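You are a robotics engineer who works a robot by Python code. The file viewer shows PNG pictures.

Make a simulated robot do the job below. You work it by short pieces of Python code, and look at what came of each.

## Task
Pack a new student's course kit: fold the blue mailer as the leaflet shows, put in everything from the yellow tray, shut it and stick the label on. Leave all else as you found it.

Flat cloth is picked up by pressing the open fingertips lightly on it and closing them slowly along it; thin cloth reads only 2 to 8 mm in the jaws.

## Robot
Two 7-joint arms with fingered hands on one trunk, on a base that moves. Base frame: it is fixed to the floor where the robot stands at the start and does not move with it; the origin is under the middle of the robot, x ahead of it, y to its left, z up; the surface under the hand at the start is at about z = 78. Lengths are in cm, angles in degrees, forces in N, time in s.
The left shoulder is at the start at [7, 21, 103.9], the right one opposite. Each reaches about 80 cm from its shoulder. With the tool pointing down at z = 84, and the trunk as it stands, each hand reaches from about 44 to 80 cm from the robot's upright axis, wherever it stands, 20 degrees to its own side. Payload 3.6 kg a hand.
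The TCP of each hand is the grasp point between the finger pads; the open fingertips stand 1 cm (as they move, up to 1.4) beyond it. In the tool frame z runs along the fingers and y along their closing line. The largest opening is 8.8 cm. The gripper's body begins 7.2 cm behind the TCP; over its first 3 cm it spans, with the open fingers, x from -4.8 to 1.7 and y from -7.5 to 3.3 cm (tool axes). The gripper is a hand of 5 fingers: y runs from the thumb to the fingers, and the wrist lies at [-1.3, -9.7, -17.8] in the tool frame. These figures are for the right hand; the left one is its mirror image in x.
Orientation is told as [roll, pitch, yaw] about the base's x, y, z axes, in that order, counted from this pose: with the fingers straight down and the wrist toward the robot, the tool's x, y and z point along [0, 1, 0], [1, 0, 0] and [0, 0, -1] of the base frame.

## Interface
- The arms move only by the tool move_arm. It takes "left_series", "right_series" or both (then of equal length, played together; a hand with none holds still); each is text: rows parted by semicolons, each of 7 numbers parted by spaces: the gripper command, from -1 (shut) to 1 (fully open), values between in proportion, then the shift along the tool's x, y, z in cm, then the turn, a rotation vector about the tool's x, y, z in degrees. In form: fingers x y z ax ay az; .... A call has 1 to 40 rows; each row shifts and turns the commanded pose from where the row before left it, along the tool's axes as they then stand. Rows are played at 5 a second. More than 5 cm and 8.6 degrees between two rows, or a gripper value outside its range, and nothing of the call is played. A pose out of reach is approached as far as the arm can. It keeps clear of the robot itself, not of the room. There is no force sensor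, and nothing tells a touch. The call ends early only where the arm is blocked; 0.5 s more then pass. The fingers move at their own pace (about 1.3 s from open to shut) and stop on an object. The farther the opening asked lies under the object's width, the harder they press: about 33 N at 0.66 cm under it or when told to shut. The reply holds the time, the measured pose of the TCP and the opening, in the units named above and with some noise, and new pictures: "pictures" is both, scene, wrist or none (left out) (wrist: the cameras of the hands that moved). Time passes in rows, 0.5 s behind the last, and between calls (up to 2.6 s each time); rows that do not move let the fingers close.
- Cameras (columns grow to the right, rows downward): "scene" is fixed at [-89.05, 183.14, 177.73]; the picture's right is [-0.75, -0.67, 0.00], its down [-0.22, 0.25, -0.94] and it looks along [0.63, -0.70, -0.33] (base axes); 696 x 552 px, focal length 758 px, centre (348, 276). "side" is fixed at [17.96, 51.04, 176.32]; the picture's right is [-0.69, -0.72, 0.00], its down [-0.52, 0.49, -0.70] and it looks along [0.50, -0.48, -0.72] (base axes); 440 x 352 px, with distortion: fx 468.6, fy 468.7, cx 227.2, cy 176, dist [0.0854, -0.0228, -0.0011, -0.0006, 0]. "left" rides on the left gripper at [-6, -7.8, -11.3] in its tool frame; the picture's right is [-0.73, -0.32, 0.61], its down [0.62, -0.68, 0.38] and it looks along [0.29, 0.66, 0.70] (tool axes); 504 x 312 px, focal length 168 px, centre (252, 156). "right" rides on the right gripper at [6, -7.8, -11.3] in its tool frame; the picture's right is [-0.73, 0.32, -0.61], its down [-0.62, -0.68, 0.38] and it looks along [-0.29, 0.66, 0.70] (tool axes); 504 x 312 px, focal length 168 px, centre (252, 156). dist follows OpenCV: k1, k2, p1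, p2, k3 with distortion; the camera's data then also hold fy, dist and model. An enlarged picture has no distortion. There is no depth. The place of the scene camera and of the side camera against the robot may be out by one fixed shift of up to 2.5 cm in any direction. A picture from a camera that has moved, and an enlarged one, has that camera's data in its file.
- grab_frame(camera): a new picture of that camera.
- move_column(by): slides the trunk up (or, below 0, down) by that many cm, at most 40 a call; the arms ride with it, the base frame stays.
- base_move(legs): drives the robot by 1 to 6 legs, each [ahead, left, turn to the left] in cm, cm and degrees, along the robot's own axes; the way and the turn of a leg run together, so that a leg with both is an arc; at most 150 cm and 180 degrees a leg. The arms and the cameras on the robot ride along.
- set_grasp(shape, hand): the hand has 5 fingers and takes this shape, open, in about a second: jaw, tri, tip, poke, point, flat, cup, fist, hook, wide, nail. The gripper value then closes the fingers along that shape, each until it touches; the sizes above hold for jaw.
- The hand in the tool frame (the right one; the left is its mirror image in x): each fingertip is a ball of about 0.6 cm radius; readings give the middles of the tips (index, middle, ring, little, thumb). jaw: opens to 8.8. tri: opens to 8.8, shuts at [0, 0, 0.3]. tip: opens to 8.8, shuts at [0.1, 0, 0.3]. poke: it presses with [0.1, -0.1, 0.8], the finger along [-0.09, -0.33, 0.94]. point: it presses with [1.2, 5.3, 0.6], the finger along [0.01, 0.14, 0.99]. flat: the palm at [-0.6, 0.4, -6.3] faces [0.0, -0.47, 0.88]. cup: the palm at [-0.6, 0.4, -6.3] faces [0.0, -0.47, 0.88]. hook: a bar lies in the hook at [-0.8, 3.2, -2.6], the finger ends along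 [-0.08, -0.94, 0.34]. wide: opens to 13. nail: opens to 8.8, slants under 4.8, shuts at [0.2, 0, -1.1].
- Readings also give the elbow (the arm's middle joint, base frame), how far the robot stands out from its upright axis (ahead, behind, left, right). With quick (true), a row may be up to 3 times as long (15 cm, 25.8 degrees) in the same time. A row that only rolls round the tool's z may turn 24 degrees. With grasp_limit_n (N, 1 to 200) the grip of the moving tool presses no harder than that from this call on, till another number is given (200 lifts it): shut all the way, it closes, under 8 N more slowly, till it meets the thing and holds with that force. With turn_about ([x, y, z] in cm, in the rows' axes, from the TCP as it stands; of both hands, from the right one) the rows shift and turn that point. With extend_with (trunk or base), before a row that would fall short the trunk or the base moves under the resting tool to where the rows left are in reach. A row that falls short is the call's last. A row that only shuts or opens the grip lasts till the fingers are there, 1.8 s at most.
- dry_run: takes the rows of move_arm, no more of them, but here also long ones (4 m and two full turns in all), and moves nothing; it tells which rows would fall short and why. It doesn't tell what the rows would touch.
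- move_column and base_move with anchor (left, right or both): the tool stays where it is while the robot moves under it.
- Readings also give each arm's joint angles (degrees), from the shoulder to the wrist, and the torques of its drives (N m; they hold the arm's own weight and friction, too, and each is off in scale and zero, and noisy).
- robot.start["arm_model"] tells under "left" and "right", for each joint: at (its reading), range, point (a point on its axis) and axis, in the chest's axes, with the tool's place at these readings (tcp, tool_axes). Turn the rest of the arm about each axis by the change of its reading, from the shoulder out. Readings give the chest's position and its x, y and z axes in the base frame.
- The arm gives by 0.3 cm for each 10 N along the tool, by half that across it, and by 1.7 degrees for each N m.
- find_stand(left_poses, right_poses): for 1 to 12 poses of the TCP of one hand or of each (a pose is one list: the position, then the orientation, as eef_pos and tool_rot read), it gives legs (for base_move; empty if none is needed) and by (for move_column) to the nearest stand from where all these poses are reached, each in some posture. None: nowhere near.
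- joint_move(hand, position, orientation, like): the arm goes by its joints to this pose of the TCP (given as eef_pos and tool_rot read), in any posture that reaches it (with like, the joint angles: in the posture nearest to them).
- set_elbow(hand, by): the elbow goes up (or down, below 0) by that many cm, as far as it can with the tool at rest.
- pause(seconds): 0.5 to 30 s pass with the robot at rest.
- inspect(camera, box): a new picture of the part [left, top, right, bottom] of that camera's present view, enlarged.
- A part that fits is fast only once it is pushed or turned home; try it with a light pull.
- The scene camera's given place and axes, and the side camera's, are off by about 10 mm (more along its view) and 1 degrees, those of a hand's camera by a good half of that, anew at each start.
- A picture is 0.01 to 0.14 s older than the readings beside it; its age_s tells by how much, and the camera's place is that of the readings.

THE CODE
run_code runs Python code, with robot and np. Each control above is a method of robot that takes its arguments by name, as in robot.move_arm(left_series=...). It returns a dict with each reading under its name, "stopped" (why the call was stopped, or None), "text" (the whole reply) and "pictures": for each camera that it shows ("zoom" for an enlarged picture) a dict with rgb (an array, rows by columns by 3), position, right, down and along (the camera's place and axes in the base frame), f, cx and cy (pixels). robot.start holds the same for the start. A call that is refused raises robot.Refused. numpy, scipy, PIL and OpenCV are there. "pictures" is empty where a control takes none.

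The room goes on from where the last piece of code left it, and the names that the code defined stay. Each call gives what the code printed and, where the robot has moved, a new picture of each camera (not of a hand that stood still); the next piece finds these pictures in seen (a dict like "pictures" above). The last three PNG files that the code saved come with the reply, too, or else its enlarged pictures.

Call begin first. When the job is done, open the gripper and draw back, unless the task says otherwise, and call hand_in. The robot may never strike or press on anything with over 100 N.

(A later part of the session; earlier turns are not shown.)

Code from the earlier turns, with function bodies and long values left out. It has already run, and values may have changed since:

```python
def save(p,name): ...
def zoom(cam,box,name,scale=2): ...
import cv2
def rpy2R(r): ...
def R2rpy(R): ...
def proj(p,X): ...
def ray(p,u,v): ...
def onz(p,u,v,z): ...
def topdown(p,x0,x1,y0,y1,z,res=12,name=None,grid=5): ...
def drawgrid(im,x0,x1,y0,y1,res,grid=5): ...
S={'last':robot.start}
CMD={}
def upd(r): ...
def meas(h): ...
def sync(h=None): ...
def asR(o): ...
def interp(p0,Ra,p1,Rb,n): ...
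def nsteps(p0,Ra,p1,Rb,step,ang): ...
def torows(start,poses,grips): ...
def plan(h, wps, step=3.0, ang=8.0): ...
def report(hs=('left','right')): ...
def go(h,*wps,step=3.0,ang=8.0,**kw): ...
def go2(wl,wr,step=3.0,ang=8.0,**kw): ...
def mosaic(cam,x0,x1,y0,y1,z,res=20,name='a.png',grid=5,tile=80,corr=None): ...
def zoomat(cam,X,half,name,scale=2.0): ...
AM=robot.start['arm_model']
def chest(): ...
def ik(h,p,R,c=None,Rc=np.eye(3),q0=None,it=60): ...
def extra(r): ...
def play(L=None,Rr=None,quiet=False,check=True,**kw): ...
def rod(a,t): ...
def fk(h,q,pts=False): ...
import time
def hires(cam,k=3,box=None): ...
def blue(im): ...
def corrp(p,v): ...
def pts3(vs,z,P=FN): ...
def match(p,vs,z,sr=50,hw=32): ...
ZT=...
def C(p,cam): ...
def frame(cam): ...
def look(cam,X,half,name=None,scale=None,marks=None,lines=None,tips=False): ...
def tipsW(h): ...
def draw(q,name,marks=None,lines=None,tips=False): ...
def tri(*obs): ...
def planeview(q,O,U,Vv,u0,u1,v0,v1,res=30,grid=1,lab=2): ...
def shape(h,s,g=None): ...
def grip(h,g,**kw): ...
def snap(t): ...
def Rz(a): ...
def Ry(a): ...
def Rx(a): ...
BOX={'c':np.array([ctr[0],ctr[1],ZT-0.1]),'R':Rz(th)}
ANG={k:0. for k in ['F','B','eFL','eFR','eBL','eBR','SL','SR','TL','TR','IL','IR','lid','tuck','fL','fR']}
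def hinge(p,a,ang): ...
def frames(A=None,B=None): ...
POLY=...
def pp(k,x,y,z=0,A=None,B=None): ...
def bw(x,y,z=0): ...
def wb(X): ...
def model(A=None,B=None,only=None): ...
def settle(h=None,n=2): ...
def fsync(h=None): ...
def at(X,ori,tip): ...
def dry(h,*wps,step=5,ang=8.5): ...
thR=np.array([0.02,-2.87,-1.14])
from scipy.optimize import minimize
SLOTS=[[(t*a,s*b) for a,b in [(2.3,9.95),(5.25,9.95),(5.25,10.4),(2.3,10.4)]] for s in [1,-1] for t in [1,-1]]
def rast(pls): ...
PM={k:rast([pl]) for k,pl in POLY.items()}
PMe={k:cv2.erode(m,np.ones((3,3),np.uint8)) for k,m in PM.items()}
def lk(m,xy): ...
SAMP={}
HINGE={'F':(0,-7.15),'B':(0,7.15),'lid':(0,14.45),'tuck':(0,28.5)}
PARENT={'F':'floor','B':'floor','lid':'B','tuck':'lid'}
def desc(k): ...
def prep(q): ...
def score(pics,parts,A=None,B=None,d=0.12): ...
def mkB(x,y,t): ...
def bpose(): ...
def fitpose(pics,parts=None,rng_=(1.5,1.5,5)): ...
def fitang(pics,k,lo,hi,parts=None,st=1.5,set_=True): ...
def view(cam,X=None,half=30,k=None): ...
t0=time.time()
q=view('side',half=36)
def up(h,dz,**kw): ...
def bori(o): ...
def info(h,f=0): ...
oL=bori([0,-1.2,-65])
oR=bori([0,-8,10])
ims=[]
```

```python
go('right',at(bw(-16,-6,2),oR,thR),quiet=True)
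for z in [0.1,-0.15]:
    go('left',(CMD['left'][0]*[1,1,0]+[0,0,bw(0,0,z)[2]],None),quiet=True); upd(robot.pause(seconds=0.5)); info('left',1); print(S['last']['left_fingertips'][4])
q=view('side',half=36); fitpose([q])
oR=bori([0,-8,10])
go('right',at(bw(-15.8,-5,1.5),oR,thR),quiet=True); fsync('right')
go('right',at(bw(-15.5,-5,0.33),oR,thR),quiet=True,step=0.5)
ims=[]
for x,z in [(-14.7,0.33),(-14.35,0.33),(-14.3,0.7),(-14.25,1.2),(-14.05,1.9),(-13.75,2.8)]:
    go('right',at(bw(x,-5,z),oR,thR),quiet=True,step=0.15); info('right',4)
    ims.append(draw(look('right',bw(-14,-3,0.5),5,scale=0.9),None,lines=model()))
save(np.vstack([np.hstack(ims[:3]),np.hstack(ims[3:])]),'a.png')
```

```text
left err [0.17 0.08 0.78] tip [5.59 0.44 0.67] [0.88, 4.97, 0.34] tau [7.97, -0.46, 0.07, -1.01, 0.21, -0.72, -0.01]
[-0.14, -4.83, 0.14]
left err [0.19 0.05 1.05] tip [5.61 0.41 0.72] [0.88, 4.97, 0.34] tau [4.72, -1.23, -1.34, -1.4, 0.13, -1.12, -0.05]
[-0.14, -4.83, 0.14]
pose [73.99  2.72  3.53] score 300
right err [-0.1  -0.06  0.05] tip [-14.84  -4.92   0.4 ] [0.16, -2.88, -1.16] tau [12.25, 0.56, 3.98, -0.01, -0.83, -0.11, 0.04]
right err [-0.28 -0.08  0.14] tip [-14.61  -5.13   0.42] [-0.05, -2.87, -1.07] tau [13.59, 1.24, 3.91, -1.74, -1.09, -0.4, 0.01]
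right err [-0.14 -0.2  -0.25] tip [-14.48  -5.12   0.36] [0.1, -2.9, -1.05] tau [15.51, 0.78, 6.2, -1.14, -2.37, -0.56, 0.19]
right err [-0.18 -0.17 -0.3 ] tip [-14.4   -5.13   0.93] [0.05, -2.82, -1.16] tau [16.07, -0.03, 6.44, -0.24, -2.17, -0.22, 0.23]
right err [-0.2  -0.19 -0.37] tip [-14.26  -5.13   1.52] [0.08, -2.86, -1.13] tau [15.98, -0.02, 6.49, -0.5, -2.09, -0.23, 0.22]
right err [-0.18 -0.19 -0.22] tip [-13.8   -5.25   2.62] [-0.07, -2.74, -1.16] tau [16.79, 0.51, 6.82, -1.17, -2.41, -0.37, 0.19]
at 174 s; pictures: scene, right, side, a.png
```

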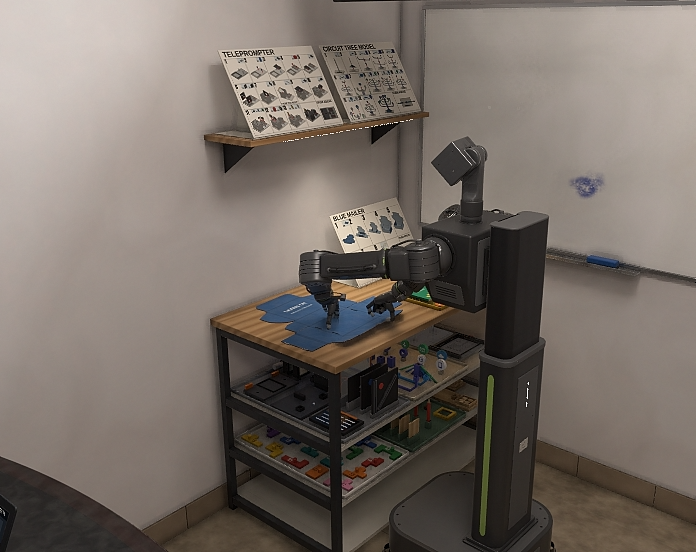

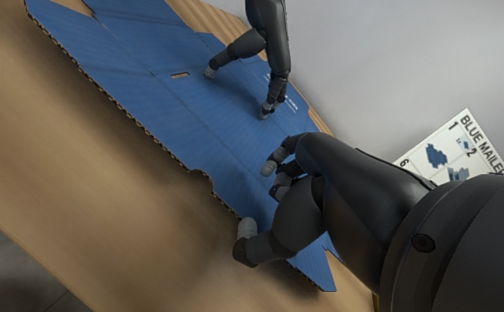

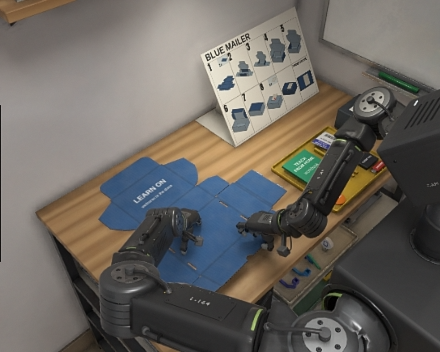

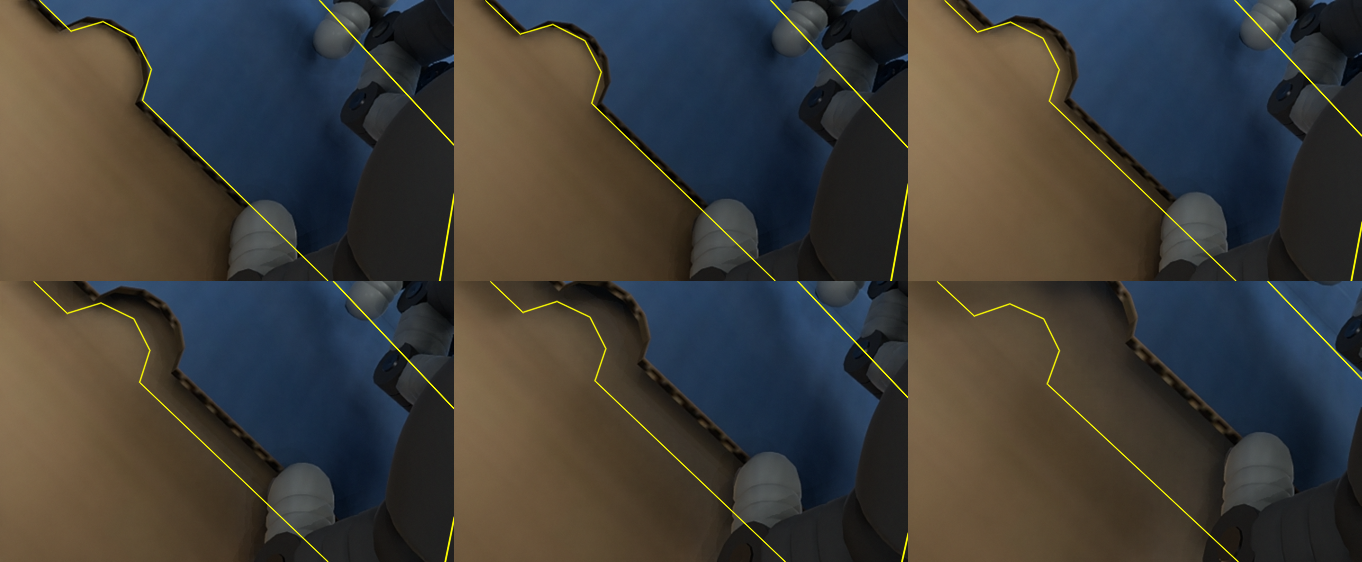

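```python
def force(h,tau0,X=None,r=None):
    r=r or S['last']; c,Rc=chest(); x,Rt,P,A=fk(h,r[h+'_joint angles'],True)
    X=x if X is None else Rc.T@(X-c)
    J=np.cross(A,X-P)/100; w=np.array([1,1,1,1,3,4,6.])[:,None]
    return np.linalg.lstsq(J*w,(np.array(r[h+'_joint torques'])-tau0)*w[:,0],rcond=None)[0]
print('F by hand',force('right',np.array([12.5,0.1,4.2,0.87,-0.66,-0.18,0.06]),tipsW('right')[4]))
ANG['F']=18
q=view('side',half=36); qr=view('right'); fitpose([q],[k for k in POLY if 'F' not in k]); fitang([q,qr],'F',5,35)
def edgearc(phi,pre,off=(-0.45,0.4)):
    c,s=np.cos(np.radians(phi)),np.sin(np.radians(phi))
    return (-7.15-(7.3-pre)*c+0.1*s+off[0], (7.3-pre)*s+0.1*c+off[1])
print(edgearc(ANG['F'],0),wb(tipsW('right')[4]),wb(CMD['right'][0]+CMD['right'][1]@thR))
```

```text
F by hand [8.57 3.57 2.95]
pose [74.3   2.68  4.83] score 262
F = 18.0 (score 103, next 28)
(np.float64(-14.511810869517126), np.float64(2.7509297105666315)) [-14.22  -4.88   2.62] [-14.16  -4.63   2.8 ]
at 178 s; pictures: 405_zoom.png
```

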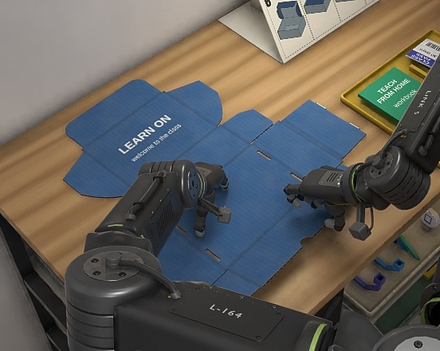

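```python
tau0=np.array([12.5,0.1,4.2,0.87,-0.66,-0.18,0.06])
ims=[]
for phis in [(22,26,30),(35,40,45),(50,55,60),(65,70,75)]:
    w=[]
    for ph in phis:
        x,z=edgearc(ph,0.33); w.append(at(bw(x,-4.8,z),oR,thR))
    go('right',*w,step=0.4,quiet=True); info('right',4); print(force('right',tau0,tipsW('right')[4]))
    q=view('right'); fitang([q],'F',10,90,parts=['F']); ims.append(cv2.resize(draw(q,None,lines=model()),(672,416)))
save(np.vstack([np.hstack(ims[:2]),np.hstack(ims[2:])]),'a.png')
```

```text
right err [-0.22 -0.12 -0.32] tip [-13.81  -4.87   3.57] [0.05, -2.87, -1.06] tau [15.84, 0.29, 5.72, -1.47, -1.96, -0.56, 0.1]
[7.69 2.05 1.11]
F = 27.5 (score 26, next 17)
right err [-0.17 -0.05 -0.19] tip [-12.67  -4.87   5.26] [0.0, -2.9, -1.19] tau [15.83, 0.98, 5.67, -1.97, -1.98, -0.44, 0.03]
[8.51 2.09 0.39]
F = 43.0 (score 18, next 9)
right err [-0.2  -0.06 -0.01] tip [-10.95  -4.86   6.52] [-0.03, -2.62, -1.14] tau [14.13, 0.73, 4.63, -2.5, -1.51, -0.21, 0.05]
[ 9.    3.04 -4.48]
F = 86.0 (score 10, next 8)
right err [-0.19 -0.15 -0.05] tip [-9.28 -4.89  7.26] [0.03, -2.62, -1.25] tau [14.41, 0.45, 4.84, -1.56, -1.04, -0.09, 0.05]
[ 5.35  1.91 -1.35]
F = 81.5 (score 17, next 8)
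at 190 s; pictures: scene, right, side, a.png
```

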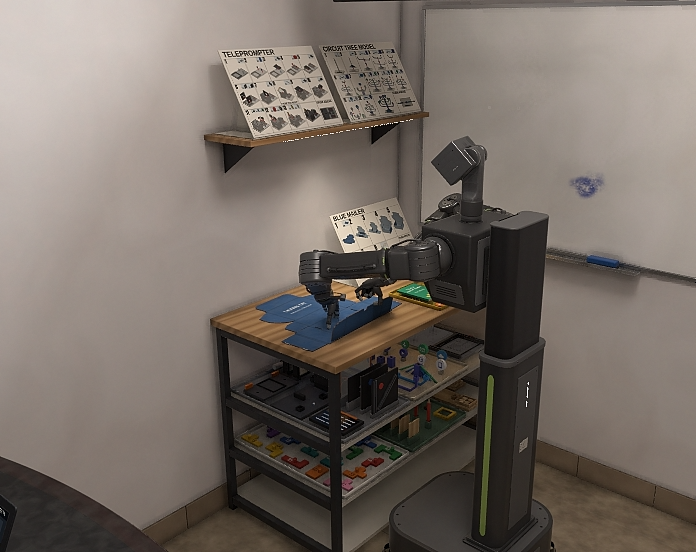

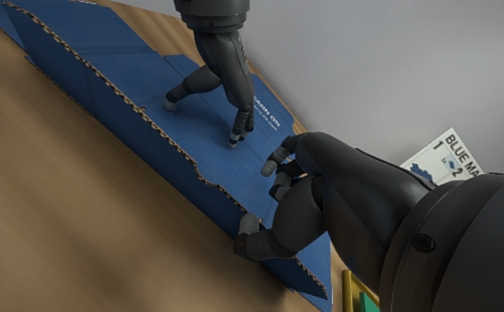

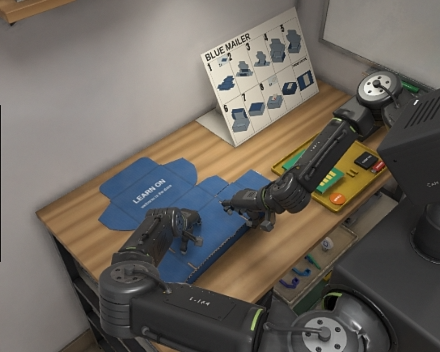

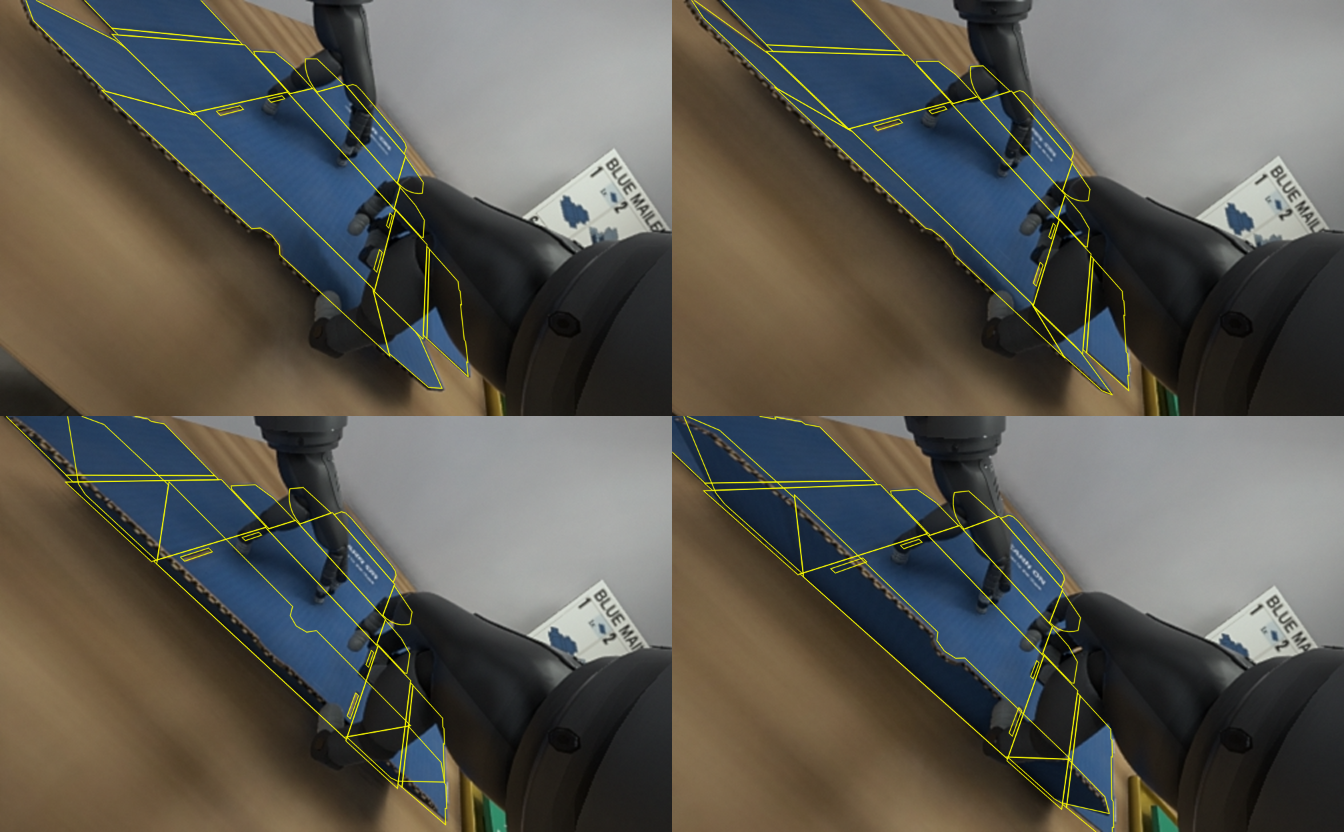

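```python
def facearc(phi,r=6.6,d=0.7):
    c,s=np.cos(np.radians(phi)),np.sin(np.radians(phi)); return -7.15-r*c-d*s, r*s-d*c
oR=bori([0,-8,3])
def thumbF(phis,r=6.6,y=-5.2,**kw):
    w=[]
    for ph in phis:
        x,z=facearc(ph,r); w.append(at(bw(x,y,z),oR,thR))
    go('right',*w,step=0.7,quiet=True,**kw)
thumbF([82],7.0); thumbF([86,90,95]); info('right',4); print(force('right',tau0,tipsW('right')[4]))
q=view('side',half=25); fitang([q,view('right')],'F',60,120)
thumbF([85,75,65,55,45],6.4); info('right',4); print(force('right',tau0,tipsW('right')[4]))
q=view('side',half=25); fitang([q,view('right')],'F',20,120); draw(q,'a.png',lines=model());
```

```text
right err [-0.14 -0.13 -0.18] tip [-7.03 -5.33  6.62] [0.0, -2.47, -1.24] tau [13.89, 0.2, 4.66, -1.53, -0.96, -0.28, -0.02]
[ 4.96  0.72 -1.59]
F = 97.0 (score 65, next 45)
right err [ 0.1  -0.03 -0.06] tip [-12.01  -5.16   3.99] [0.1, -2.81, -1.15] tau [12.4, -0.39, 4.23, 0.83, -0.66, -0.18, 0.1]
[ 0.21  0.45 -0.38]
F = 110.5 (score 46, next 43)
at 202 s; pictures: scene, right, side, a.png
```

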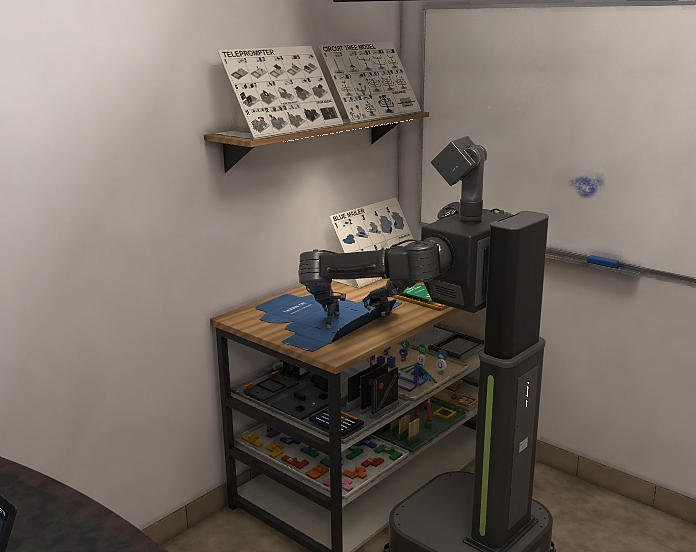

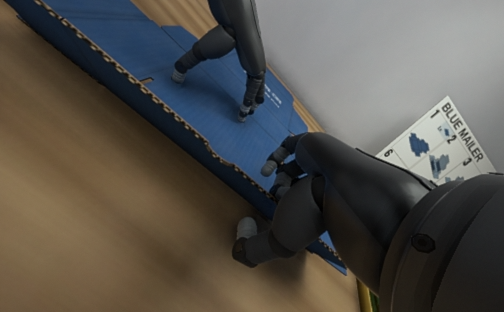

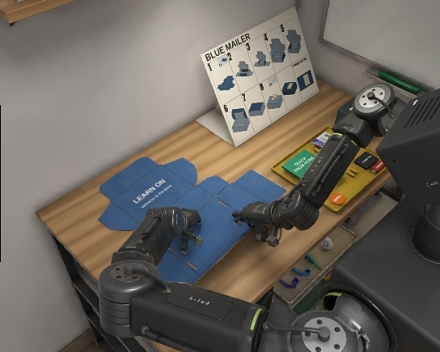

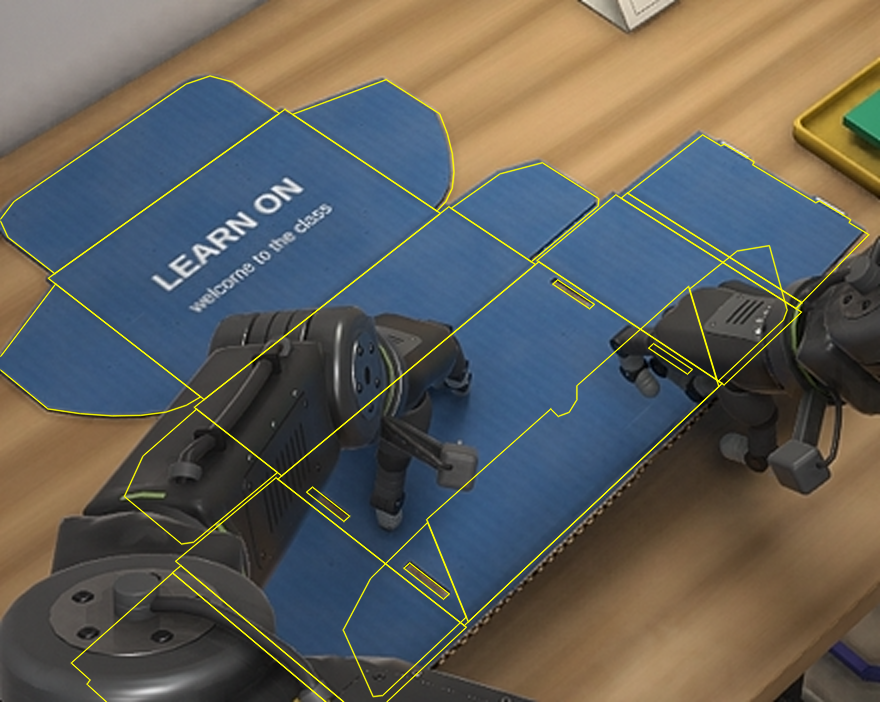

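```python
def ticks(q,im,k,corner,lo,hi,st=5,part=None,col=(255,60,60)):
    for a in range(lo,hi+1,st):
        uv=proj(q,pp(part or k,*corner,A={k:a}))[0]
        if abs(uv).max()>5000: continue
        cv2.circle(im,(int(uv[0]*4-2),int(uv[1]*4-2)),8 if a%10==0 else 4,col,-1,cv2.LINE_AA,2)
        if a%10==0: cv2.putText(im,str(a),(int(uv[0])+4,int(uv[1])-3),0,0.4,(255,255,0),1,cv2.LINE_AA)
    return im
def gam(im,g=0.75): return (255*(im/255.)**g).astype(np.uint8)
ANG['F']=64
q=view('side',half=30); fitpose([q],[k for k in POLY if 'F' not in k])
q=look('right',pp('F',-14.45,1),7); im=ticks(q,gam(q['rgb']),'F',(-14.45,1.05),40,100); save(im,'a.png')
q=look('scene',pp('F',-12,6),14); im=ticks(q,gam(q['rgb']),'F',(-12.65,17.2),40,100,part='eFL'); im=ticks(q,im,'F',(-14.45,1.05),40,100); save(im,'b.png')
```

```text
pose [74.38  2.65  5.27] score 268
at 208 s; pictures: a.png, b.png
```

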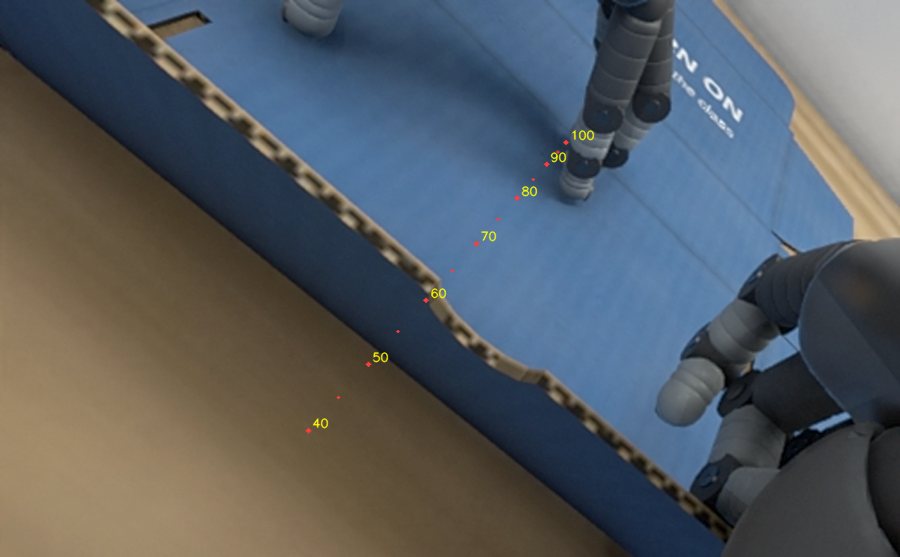

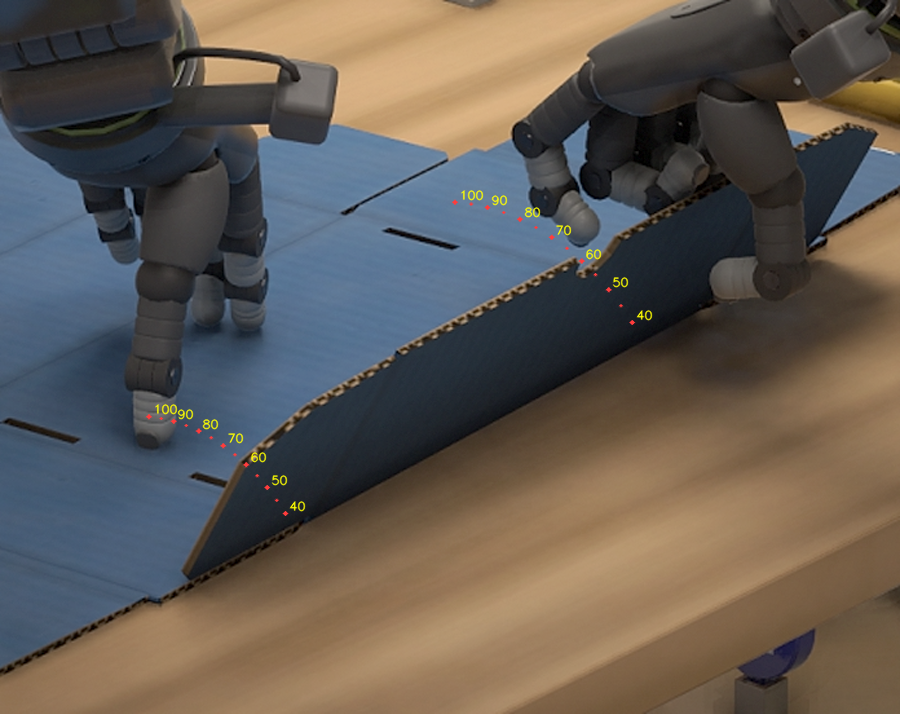

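```python
thumbF([55,65,75,85,95,105,115,125],6.7); info('right',4); print(force('right',tau0,tipsW('right')[4]))
q=look('scene',pp('F',-12,6),14,scale=1); im1=ticks(q,gam(q['rgb']),'F',(-12.65,17.2),80,140,part='eFL'); im1=ticks(q,im1,'F',(-14.45,1.05),80,140)
thumbF([115,105,95,85,80],6.8); go('right',at(bw(-9.5,-5.2,7.5),oR,thR),quiet=True)
q=look('scene',pp('F',-12,6),14,scale=1); im=ticks(q,gam(q['rgb']),'F',(-12.65,17.2),60,120,part='eFL'); im=ticks(q,im,'F',(-14.45,1.05),60,120); save(np.hstack([im1,im]),'b.png')
```

```text
right err [-0.07 -0.02 -0.31] tip [-3.93 -5.2   5.57] [0.04, -2.85, -1.12] tau [17.22, 0.65, 6.3, -2.08, -1.93, -0.17, 0.17]
[8.9  2.22 2.48]
at 220 s; pictures: scene, right, side, b.png
```

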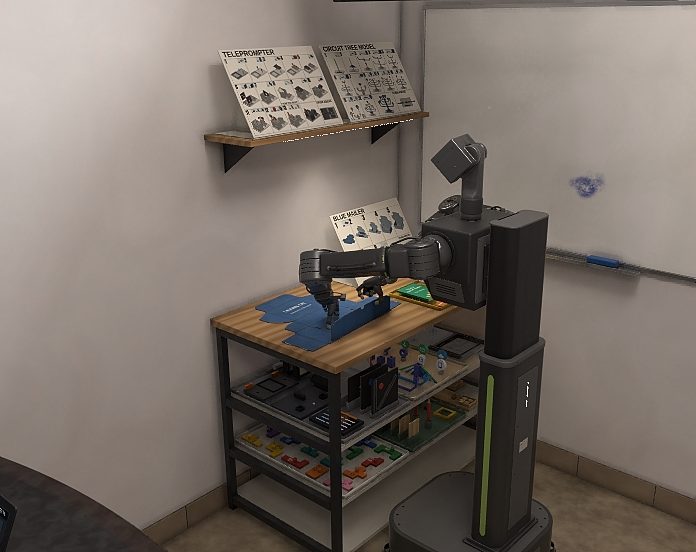

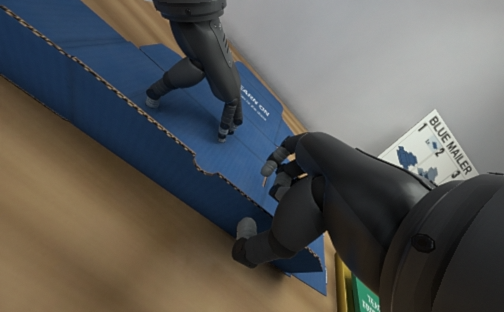

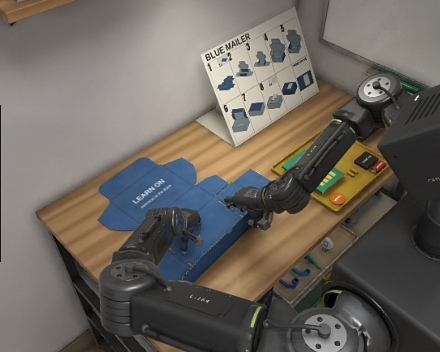

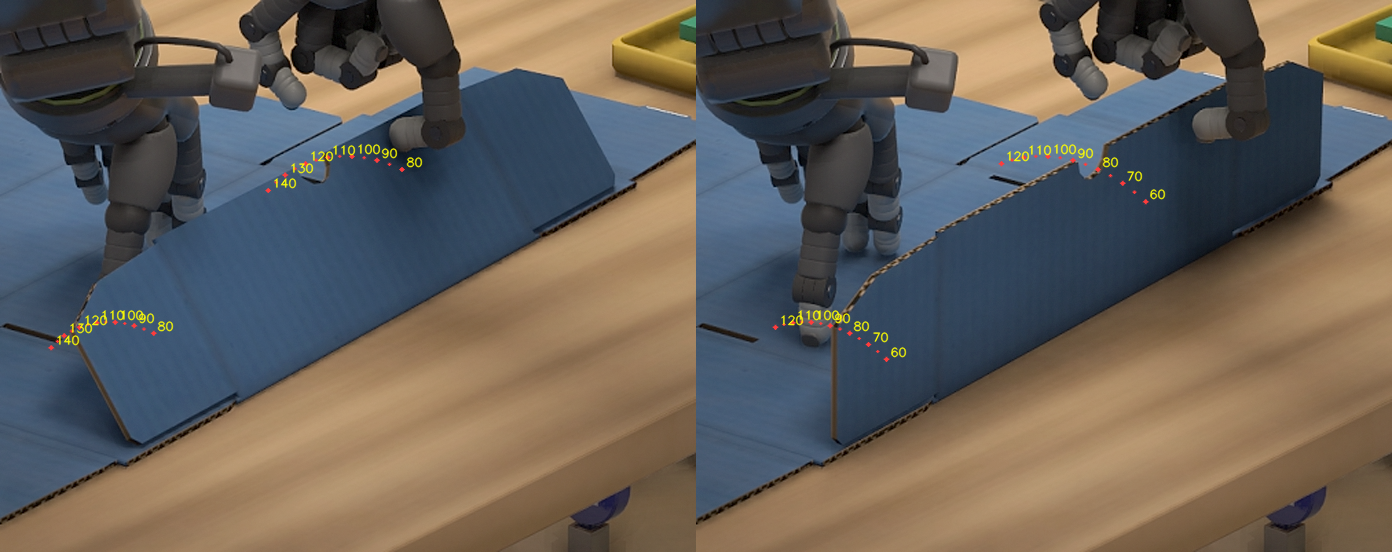

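```python
ANG['F']=88.5
up('right',5); up('left',3)
def cap(a,b,ra,rb,n=None):
    a=np.array(a,float);b=np.array(b,float); n=n or max(2,int(np.linalg.norm(b-a)/(0.8*min(ra,rb)))+1)
    t=np.linspace(0,1,n)[:,None]; return np.c_[a+t*(b-a),ra+t*(rb-ra)]
def chain(pts,rs): return np.vstack([cap(pts[i],pts[i+1],rs[i],rs[i+1]) for i in range(len(pts)-1)])
FX=[0.5,-0.9,-2.3,-3.6]; MCP=[(0.6,2.7,-6.8),(-0.9,2.6,-6.8),(-2.3,2.3,-7.0),(-3.7,1.8,-7.3)]
def lerp(g,tab):
    gs=sorted(tab); v=np.array([tab[k] for k in gs],float); return np.array([[np.interp(g,gs,v[:,i,j]) for j in range(3)] for i in range(v.shape[1])])
JAW={0:{1:[(.5,4,-3.3),(.5,4.8,-1.2),(.5,4.95,.2)],-.3:[(.5,3.5,-3.1),(.5,3,-1),(.5,2.1,.3)],-1:[(.5,1.6,-3.1),(.5,1.0,-1.1),(.5,.55,.3)]},
     1:{1:[(-.9,5.5,-3.5),(-.9,5.7,-1.1),(-.9,5,.35)],-.3:[(-.9,4.4,-2.9),(-.9,3.5,-.7),(-.9,2.1,.35)],-1:[(-.9,2.8,-2.6),(-.9,1.6,-.7),(-.9,.55,.3)]},
     2:{1:[(-2.3,5,-3.6),(-2.3,5.4,-1.4),(-2.3,5,0)],-.3:[(-2.3,3.9,-3.2),(-2.3,3.2,-1),(-2.3,2.2,0)],-1:[(-2.3,2.3,-3),(-2.3,1.3,-1),(-2.3,.55,0)]},
     3:{1:[(-3.6,3.9,-4.6),(-3.6,4.6,-2.9),(-3.6,4.8,-1.6)],-.3:[(-3.6,2.7,-4.1),(-3.6,2.7,-2.3),(-3.6,2.4,-1)],-1:[(-3.6,1.5,-4),(-3.6,1.1,-2.3),(-3.6,.7,-1)]},
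     4:{1:[(0,-3.5,-4.5),(0,-4.6,-1.8),(0,-5,.1)],-.3:[(0,-3.2,-4.4),(0,-2.9,-1.5),(0,-2.2,.2)],-1:[(0,-2.3,-4.3),(0,-1.3,-1.5),(0,-.65,.25)]}}
CURL={1:[(-.9,2.7,-2.65),(-.8,.2,-2.75),(-.75,-.6,-4.6)],2:[(-2.3,2.2,-3.2),(-2.2,0,-3.3),(-2.1,-.65,-4.7)],3:[(-3.6,1.7,-4.1),(-3.3,-.1,-3.9),(-3.1,-.7,-5.2)]}
def handsph(h,sh,g=1.0):
    f={i:lerp(g,JAW[i]) for i in range(5)}; tb=(0.3,-2.4,-7.8)
    if sh in('tip','nail','poke','point'): f.update(CURL)
    if sh=='tri': f.update({2:CURL[2],3:CURL[3]})
    if sh in('tip','nail'): f[0]=f[0]*[0,1,1]+[[.35,0,0],[.15,0,0],[0,0,0]]
    if sh=='nail':
        f[0]=lerp(g,{1:f[0] if g>=1 else [(.3,4,-3.3),(.1,4.8,-1.2),(0,4.9,.2)],0.5:[(.3,4.4,-3.4),(.1,4.3,-1.3),(0,3.9,0)],0:[(.3,4.9,-3.85),(.1,4.1,-1.8),(0,2.8,-1)],-1:[(.3,3.2,-3),(.2,1.9,-1.4),(.2,.5,-1.05)]})
        f[4]=lerp(g,{1:JAW[4][1],0.5:[(0,-3.5,-4.5),(0,-4.3,-1.8),(0,-3.85,-.1)],0:[(0,-3.7,-4.7),(0,-4.6,-2.05),(0,-2.87,-1.14)],-1:[(0,-3,-4.4),(0,-2.3,-1.7),(.2,-.55,-1.1)]})
    if sh=='poke': f[0]=[(.4,1.7,-3),(.3,.8,-1),(.22,0,.28)]; f[4]=[(1,-2.8,-4.4),(1.1,-.8,-2.3),(1.06,.3,-3.2)]; f[1]=[(-.9,3.2,-2.6),(-.8,.5,-2.5),(-.8,-.3,-3.6)]
    if sh=='point': f[0]=[(.9,4.1,-3.3),(1.1,5,-1.3),(1.23,5.35,.1)]; f[4]=[(1.5,-.7,-5.3),(1.6,1.4,-3.1),(1.5,2.82,-2.3)]; tb=(.8,-1.8,-7.8)
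    if sh=='wide':
        w={0:[(.5,5.7,-4.4),(.5,6.9,-2.6),(.45,7.3,-1.1)],1:[(-.9,6.6,-4.8),(-.9,7.4,-2.6),(-.9,7.2,-1)],2:[(-2.3,6,-4.9),(-2.3,6.9,-2.7),(-2.3,7,-1.1)],3:[(-3.8,4.7,-5.4),(-3.9,5.8,-4.1),(-3.9,6.4,-2.8)],4:[(.3,-3.8,-4.8),(.4,-5.6,-2.3),(.5,-7.1,-1.1)]}
        t=np.clip((g-0.35)/0.65,0,1); f={i:(1-t)*lerp(np.clip((g+1)*13/8.8-1,-1,1),JAW[i])+t*np.array(w[i]) for i in range(5)}
    parts={}
    for i in range(4):
        parts['f%d'%i]=chain([MCP[i],f[i][0],f[i][1]],[.75,.66,.62]); parts['t%d'%i]=cap(f[i][1],f[i][2],.6,.6,3)[1:]
    parts['f4']=chain([tb,f[4][0],f[4][1]],[1.25,.9,.68]); parts['t4']=cap(f[4][1],f[4][2],.62,.6,3)[1:]
    parts['palm']=np.vstack([cap((x*.6-.5,-4.2,-10.2),np.array(m)+[0,-.2,-.3],2.0,1.05) for x,m in zip(FX,MCP)])
    parts['wrist']=cap((-1.3,-5.6,-12.3),(-1.3,-9.7,-17.8),3.3,4.8,4)
    parts['cam']=np.vstack([cap((1,-7,-14),(6,-8.6,-12.6),1,1),[[6.3,-8.5,-12.1,1.9]]])
    names=np.concatenate([[k]*len(v) for k,v in parts.items()]); s=np.vstack(list(parts.values()))
    if h=='left': s=s*[-1,1,1,1]
    return s,names
DT={k:cv2.distanceTransform((1-m).astype(np.uint8),cv2.DIST_L2,5)/10 for k,m in PM.items()}
TAB=ZT-0.2
def clear(h,sh,g,p,R,A=None,B=None,skip=(),T=None,top=3,hs=None):
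    s,names=hs or handsph(h,sh,g); X=p+s[:,:3]@R.T; T=T or frames(A,B); out=[]
    for k,t in list(T.items())+[('table',None)]:
        if k=='table': d=X[:,2]-TAB-s[:,3]
        else:
            l=(X-t[:3,3])@t[:3,:3]; c=np.clip(l[:,:2],-39.9,39.8); ij=np.round((c+40)*10).astype(int)
            d=np.hypot(DT[k][ij[:,1],ij[:,0]]+np.linalg.norm(l[:,:2]-c,axis=1),l[:,2])-0.1-s[:,3]
        for a,b in skip:
            if b==k or b=='*': d=np.where(np.isin(names,a.split()) if a!='*' else True,99,d)
        i=d.argmin(); out.append((round(float(d[i]),2),str(names[i]),k))
    return sorted(out)[:top]
def handhand(pl,Rl,hl,pr,Rr,hr):
    a=pl+hl[0][:,:3]@Rl.T; b=pr+hr[0][:,:3]@Rr.T
    d=np.linalg.norm(a[:,None]-b[None],axis=2)-hl[0][:,3:]-hr[0][:,3]; i,j=np.unravel_index(d.argmin(),d.shape); return round(float(d[i,j]),1),str(hl[1][i]),str(hr[1][j])
def drawhand(q,im,h,sh,g):
    s,n=handsph(h,sh,g); p,R=meas(h); X=p+s[:,:3]@R.T
    for x,r_,uv in zip(X,s[:,3],proj(q,X)):
        if abs(uv).max()<5000: cv2.circle(im,(int(uv[0]),int(uv[1])),int(r_*q['f']/np.dot(x-q['position'],q['along'])),(0,255,0),1,cv2.LINE_AA)
    return im
q=look('scene',bw(-3,0,14),24,scale=1.7); im=gam(q['rgb']); drawhand(q,im,'right','nail',0); drawhand(q,im,'left','jaw',1); save(im,'a.png')
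```

```text
at 226 s; pictures: scene, right, left, side, a.png
```

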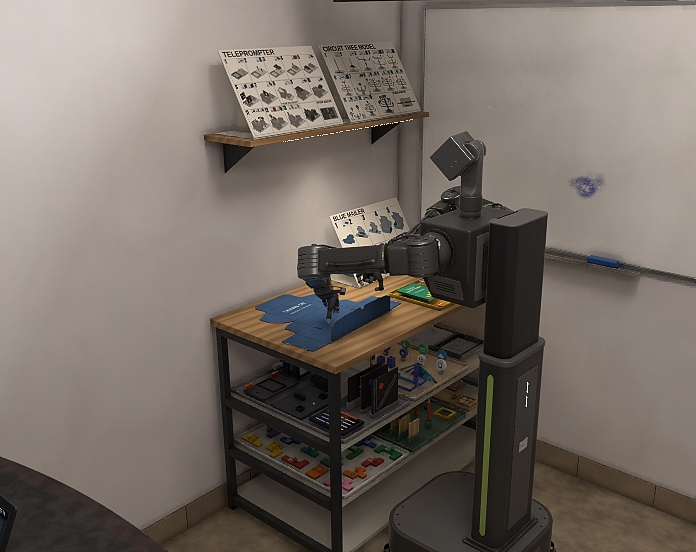

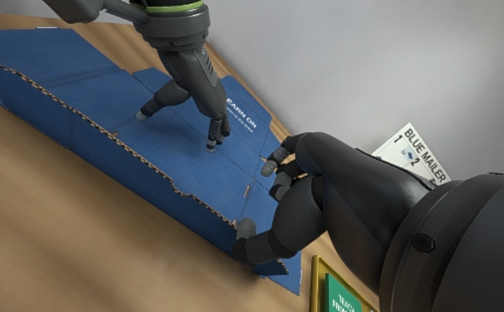

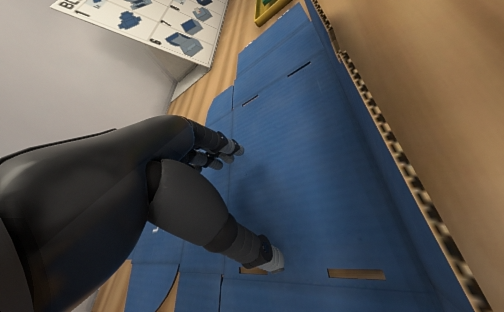

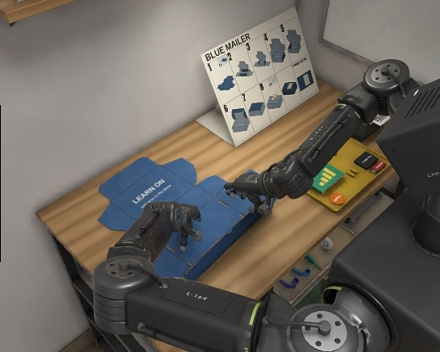

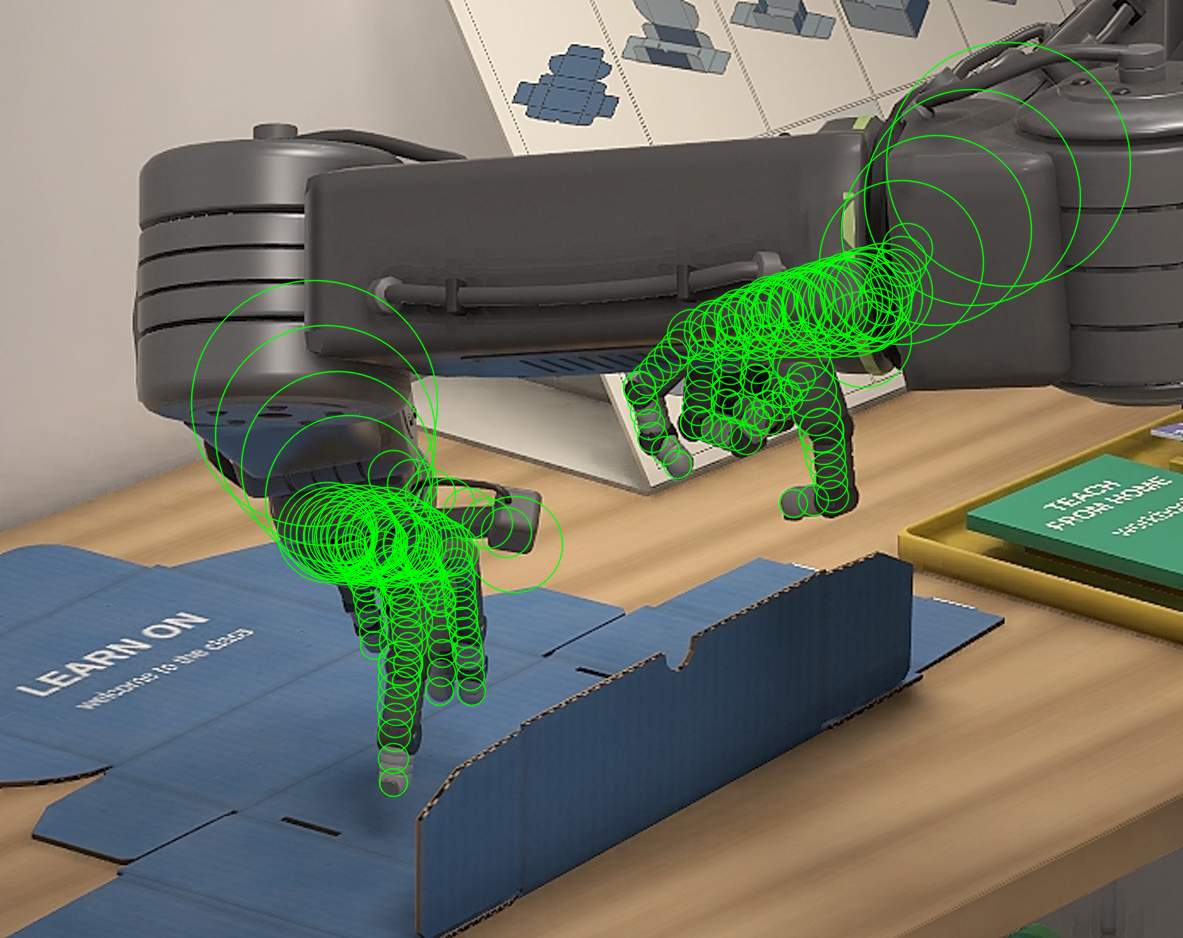

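```python
import itertools
Bh=mkB(69,3,0)
def stateB(t): return {'B':t,'lid':min(17,t/2),'fL':min(15,0.45*t)}
tipPL=np.array([-1.23,5.35,0.1]); hsP=handsph('left','point')
QL0=[90,35,-90,80,90,-40,20]
def margin(h,q): rg=np.array(AM[h]['range']); return np.minimum(q-rg[:,0],rg[:,1]-q).min()
t0=time.time()
for t in [15,35,60,90,122]:
    T=frames(stateB(t),Bh); X=(T['fL']@[20.8,13.8,-0.7,1])[:3]; res=[]
    for o in itertools.product([-90,-75,-60,-45,-30,-15,0],[-45,-30,-15,0,15,30],[-90,-75,-60,-45,-30,-15,0,15]):
        p,R=at(X,o,tipPL); c=clear('left','point',1,p,R,T=T,skip=[('t0','fL')],hs=hsP)
        if c[0][0]>-0.05: res.append((c[0][0],o,p,R,c))
    res.sort(key=lambda a:-a[0]); n=0
    print('theta',t,X,len(res))
    for c0,o,p,R,c in res[:60]:
        q,e=ik('left',p,R,q0=QL0,it=30)
        if e<0.2 and margin('left',q)>3:
            print('  ',o,c[:2],q.round()); n+=1
            if n>=6: break
print(time.time()-t0)
```

```text
theta 15 [89.15 16.85 82.39] 20
   (0, -15, 15) [(0.01, 'f0', 'fL'), (3.05, 'f1', 'eBL')] [ 70.  29. -99.  83.  18. -65.  97.]
   (0, 0, 15) [(0.0, 'f0', 'fL'), (3.41, 't0', 'lid')] [  80.   27. -105.   77.   45.  -60.   85.]
   (0, -15, 0) [(-0.01, 'f0', 'fL'), (3.26, 'f1', 'eBL')] [ 69.  36. -97.  86.  17. -50.  84.]
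   (0, 0, 0) [(-0.02, 'f0', 'fL'), (3.41, 't0', 'lid')] [  81.   32. -106.   79.   49.  -48.   69.]
theta 35 [85.75 16.84 87.69] 99
   (-90, 0, -15) [(0.45, 'f0', 'fL'), (1.98, 'f3', 'eBL')] [ 50.  24. -53.  26. 157. -73. -26.]
   (-90, 15, -15) [(0.38, 'f0', 'fL'), (2.73, 'f3', 'eBL')] [ 50.  34. -61.  45. 154. -60.  -5.]
theta 60 [80.87 16.84 90.86] 156
theta 90 [73.94 16.84 91.53] 193
theta 122 [67.25 16.84 88.35] 219
   (-30, 30, -45) [(1.42, 'f0', 'fL'), (3.32, 't0', 'lid')] [ 84.  52. -97.  95. 111. -71.   8.]
   (-45, 15, -60) [(1.4, 'f0', 'fL'), (3.32, 't0', 'lid')] [ 72.  50. -87.  79. 128. -76. -21.]
   (-45, 30, -45) [(1.4, 'f0', 'fL'), (3.32, 't0', 'lid')] [ 78.  53. -93.  88. 122. -72.   6.]
   (-30, 0, -75) [(1.4, 'f0', 'fL'), (3.32, 't0', 'lid')] [ 69.  50. -83.  78. 126. -75. -47.]
   (-30, 15, -60) [(1.4, 'f0', 'fL'), (3.32, 't0', 'lid')] [ 77.  54. -91.  91. 117. -68. -19.]
   (-30, 30, -30) [(1.39, 'f0', 'fL'), (3.32, 't0', 'lid')] [ 85.  57. -98. 103. 106. -63.  26.]
7.190232515335083
at 226 s; pictures: none, as the robot has not moved
```

```python
_hs=handsph
def handsph(h,sh,g=1.0):
    s,n=_hs(h,sh,g); n=n.astype('U6')
    for i in range(5): n[np.where(n=='t%d'%i)[0][0]]='f%d'%i
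    i=np.where(n=='cam')[0][-1]; s[i]=[6.1*(1 if h=='right' else -1),-8.4,-12.5,1.6]
    return s,n
hsP=handsph('left','point')
def search(h,hs,tip,X,T,oris,skip,q0,B=None,nshow=5,cmin=-0.05,capc=1.5,mmin=4,nik=80,c=None):
    res=[]; Rb=(B or BOX)['R']
    for o in oris:
        p,R=at(X,Rb@rpy2R(o),tip); cl=clear(h,None,None,p,R,T=T,skip=skip,hs=hs)
        if cl[0][0]>cmin: res.append((min(cl[0][0],capc),o,p,R,cl))
    res.sort(key=lambda a:-a[0]); out=[]
    for c0,o,p,R,cl in res[:nik]:
        q,e=ik(h,p,R,q0=q0,it=25,c=c)
        if e<0.2 and margin(h,q)>mmin: out.append((c0+min(margin(h,q),25)/50,o,cl[:2],q.round()))
    out.sort(key=lambda a:-a[0]); print(' n',len(res),len(out))
    for r_ in out[:nshow]: print('   ',*r_[1:])
    return out
oris=list(itertools.product([-90,-75,-60,-45,-30,-15,0],[-45,-30,-15,0,15,30],[-90,-75,-60,-45,-30,-15,0,15]))
Bh=mkB(70,8,40)
for t in [4,15,35,60,90,122]:
    T=frames(stateB(t),Bh); X=(T['fL']@[20.8,13.8,-0.7,1])[:3]; print(t,X)
    search('left',hsP,tipPL,X,T,oris,[('t0','fL'),('*','table')] if t<20 else [('t0','fL')],QL0,Bh,nshow=4)
print(onz(frame('side'),37,213,TAB),onz(frame('side'),141,321,TAB),onz(frame('side'),196,120,TAB),onz(frame('side'),233,147,TAB),onz(frame('side'),270,171,TAB+1))
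```

```text
4 [77.06 31.96 78.87]
 n 53 11
    (-90, -30, 15) [(0.13, 'f0', 'fL'), (0.35, 'cam', 'IL')] [ 5. 14. -9. 55. 14. 49. 69.]
    (-90, -15, 0) [(0.09, 'cam', 'IL'), (0.11, 'f0', 'fL')] [ 13.  41. -53.  65.  58.  49.  71.]
    (-90, 0, -15) [(0.09, 'f0', 'fL'), (3.34, 't0', 'lid')] [ -1.  24.   1.  70. 138. -41. -30.]
    (-90, 15, -15) [(0.04, 'f0', 'fL'), (2.74, 'f1', 'eBL')] [ -4.  33.  -7.  81. 133. -29.  -3.]
15 [76.53 31.57 82.39]
 n 79 17
    (-90, -15, -15) [(0.2, 'f0', 'fL'), (3.22, 'f1', 'eBL')] [  1.  20.   5.  67. 141. -50. -45.]
    (-90, 0, -15) [(0.15, 'f0', 'fL'), (2.65, 'f1', 'eBL')] [ 25.  59. -71.  81.  60.  42.  91.]
    (-90, -45, 15) [(0.14, 'f0', 'fL'), (0.46, 'cam', 'IL')] [  7.  18. -13.  53.  15.  58.  59.]
    (-90, 15, -15) [(0.1, 'f0', 'fL'), (2.4, 'f2', 'eBL')] [ 35.  66. -82.  90.  71.  33.  96.]
35 [73.93 29.37 87.69]
 n 98 30
    (-90, 0, -15) [(0.23, 'f0', 'fL'), (1.98, 'f3', 'eBL')] [  47.   69. -100.   99.   83.   47.   73.]
    (-90, 15, -15) [(0.2, 'f0', 'fL'), (2.73, 'f3', 'eBL')] [ 44.  74. -91. 107.  89.  32.  80.]
    (-90, 30, -15) [(0.17, 'f0', 'fL'), (3.32, 't0', 'lid')] [ 47.  78. -88. 111.  95.  18.  87.]
    (-75, -15, -15) [(0.14, 'f0', 'fL'), (2.82, 'f2', 'eBL')] [ -5.  57. -29. 101.  51.  19.  67.]
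60 [70.19 26.23 90.86]
 n 156 26
    (-60, 15, -60) [(0.51, 'f0', 'fL'), (3.32, 't0', 'lid')] [ 61.  74. -81.  92. 144. -52.  -5.]
    (-60, 30, -60) [(0.53, 'f0', 'fL'), (3.32, 't0', 'lid')] [ 70.  70. -86.  89. 136. -62.  14.]
    (-60, 30, -45) [(0.4, 't4', 'fL'), (3.32, 't0', 'lid')] [ 70.  78. -89. 103. 131. -44.  29.]
    (-45, 0, -75) [(0.43, 'f0', 'fL'), (3.32, 't0', 'lid')] [ 61.  70. -79.  87. 141. -57. -30.]
90 [64.88 21.78 91.53]
 n 193 41
    (-60, 30, -60) [(0.69, 'f0', 'fL'), (3.32, 't0', 'lid')] [ 71.  77. -89. 108. 131. -52.  23.]
    (-45, 0, -75) [(0.65, 'f0', 'fL'), (3.32, 't0', 'lid')] [ 62.  78. -83. 106. 138. -46. -24.]
    (-60, 15, -75) [(0.71, 'f0', 'fL'), (3.32, 't0', 'lid')] [ 63.  73. -83.  97. 141. -59.  -8.]
    (-60, 15, -60) [(0.66, 'f0', 'fL'), (3.32, 't0', 'lid')] [ 62.  81. -86. 110. 140. -40.   1.]
122 [59.76 17.48 88.35]
 n 219 61
    (-45, 0, -90) [(0.72, 'f0', 'fL'), (3.32, 't0', 'lid')] [ 59.  72. -84. 106. 135. -51. -31.]
    (-45, 15, -75) [(0.72, 'f0', 'fL'), (3.32, 't0', 'lid')] [ 70.  76. -94. 117. 119. -45.   5.]
    (-30, 0, -90) [(0.72, 'f0', 'fL'), (3.32, 't0', 'lid')] [ 68.  76. -92. 116. 118. -42. -22.]
    (-45, 0, -75) [(0.71, 'f0', 'fL'), (3.32, 't0', 'lid')] [ 58.  79. -89. 117. 133. -33. -22.]
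[111.82  31.29  78.17] [66.79 30.1  78.17] [112.4  -26.21  78.17] [ 94.25 -25.74  78.17] [ 78.33 -25.44  79.17]
at 230 s; pictures: none, as the robot has not moved
```

```python
up('left',9); go('left',([68,42,98],[-20,-10,-30]))
shape('left','point')
q=view('side',half=34); fitpose([q],[k for k in POLY if 'F' not in k])
shape('right','jaw',-0.2)
o=bori([0,0,0]); 
w=[(pp('F',-19,-3.5),o),(pp('F',-12.3,-3.5),o)]
print(clear('right','jaw',-0.2,w[1][0],o))
if dry('right',*w):
    go('right',w[0]); fsync('right'); go('right',w[1],step=1.5)
    grip('right',-1,grasp_limit_n=8); upd(robot.pause(seconds=0.5)); report(['right']); print(S['last']['right_fingertips'])
look('scene',bw(-5,0,5),14,'a',lines=model());
```

```text
left pos [67.95 42.19 97.8 ] rpy [-20.4 -10.3 -29.9] w 8.19 err [-0.05  0.19 -0.2 ] aerr 0.5 q [84, 87, -90, 92, 134, -52, -38]
pose [74.45  2.63  5.67] score 308
[(1.61, 't0', 'F'), (3.59, 't3', 'eFR'), (4.1, 't1', 'floor')]
dry right 3 ok
right pos [67.43 -1.73 89.81] rpy [-0.2  0.   5.8] w 3.46 err [ 0.06 -0.14 -0.31] aerr 0.2 q [98, 30, -113, 121, 47, -71, 97]
right pos [67.7  -1.56 83.47] rpy [-0.2  0.1  5.8] w 3.46 err [0.16 0.02 0.05] aerr 0.3 q [91, 28, -116, 117, 39, -69, 100]
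right pos [67.67 -1.57 83.46] rpy [-0.3  0.   5.8] w 0.13 err [0.13 0.01 0.04] aerr 0.3 q [91, 28, -116, 117, 39, -69, 100]
[[0.49, 0.38, 0.2], [-0.86, 0.31, 0.29], [-2.26, 0.16, 0.11], [-3.56, 0.13, -1.0], [0.09, -0.79, 0.23]]
at 249 s; pictures: scene, right, left, side, a.png
```

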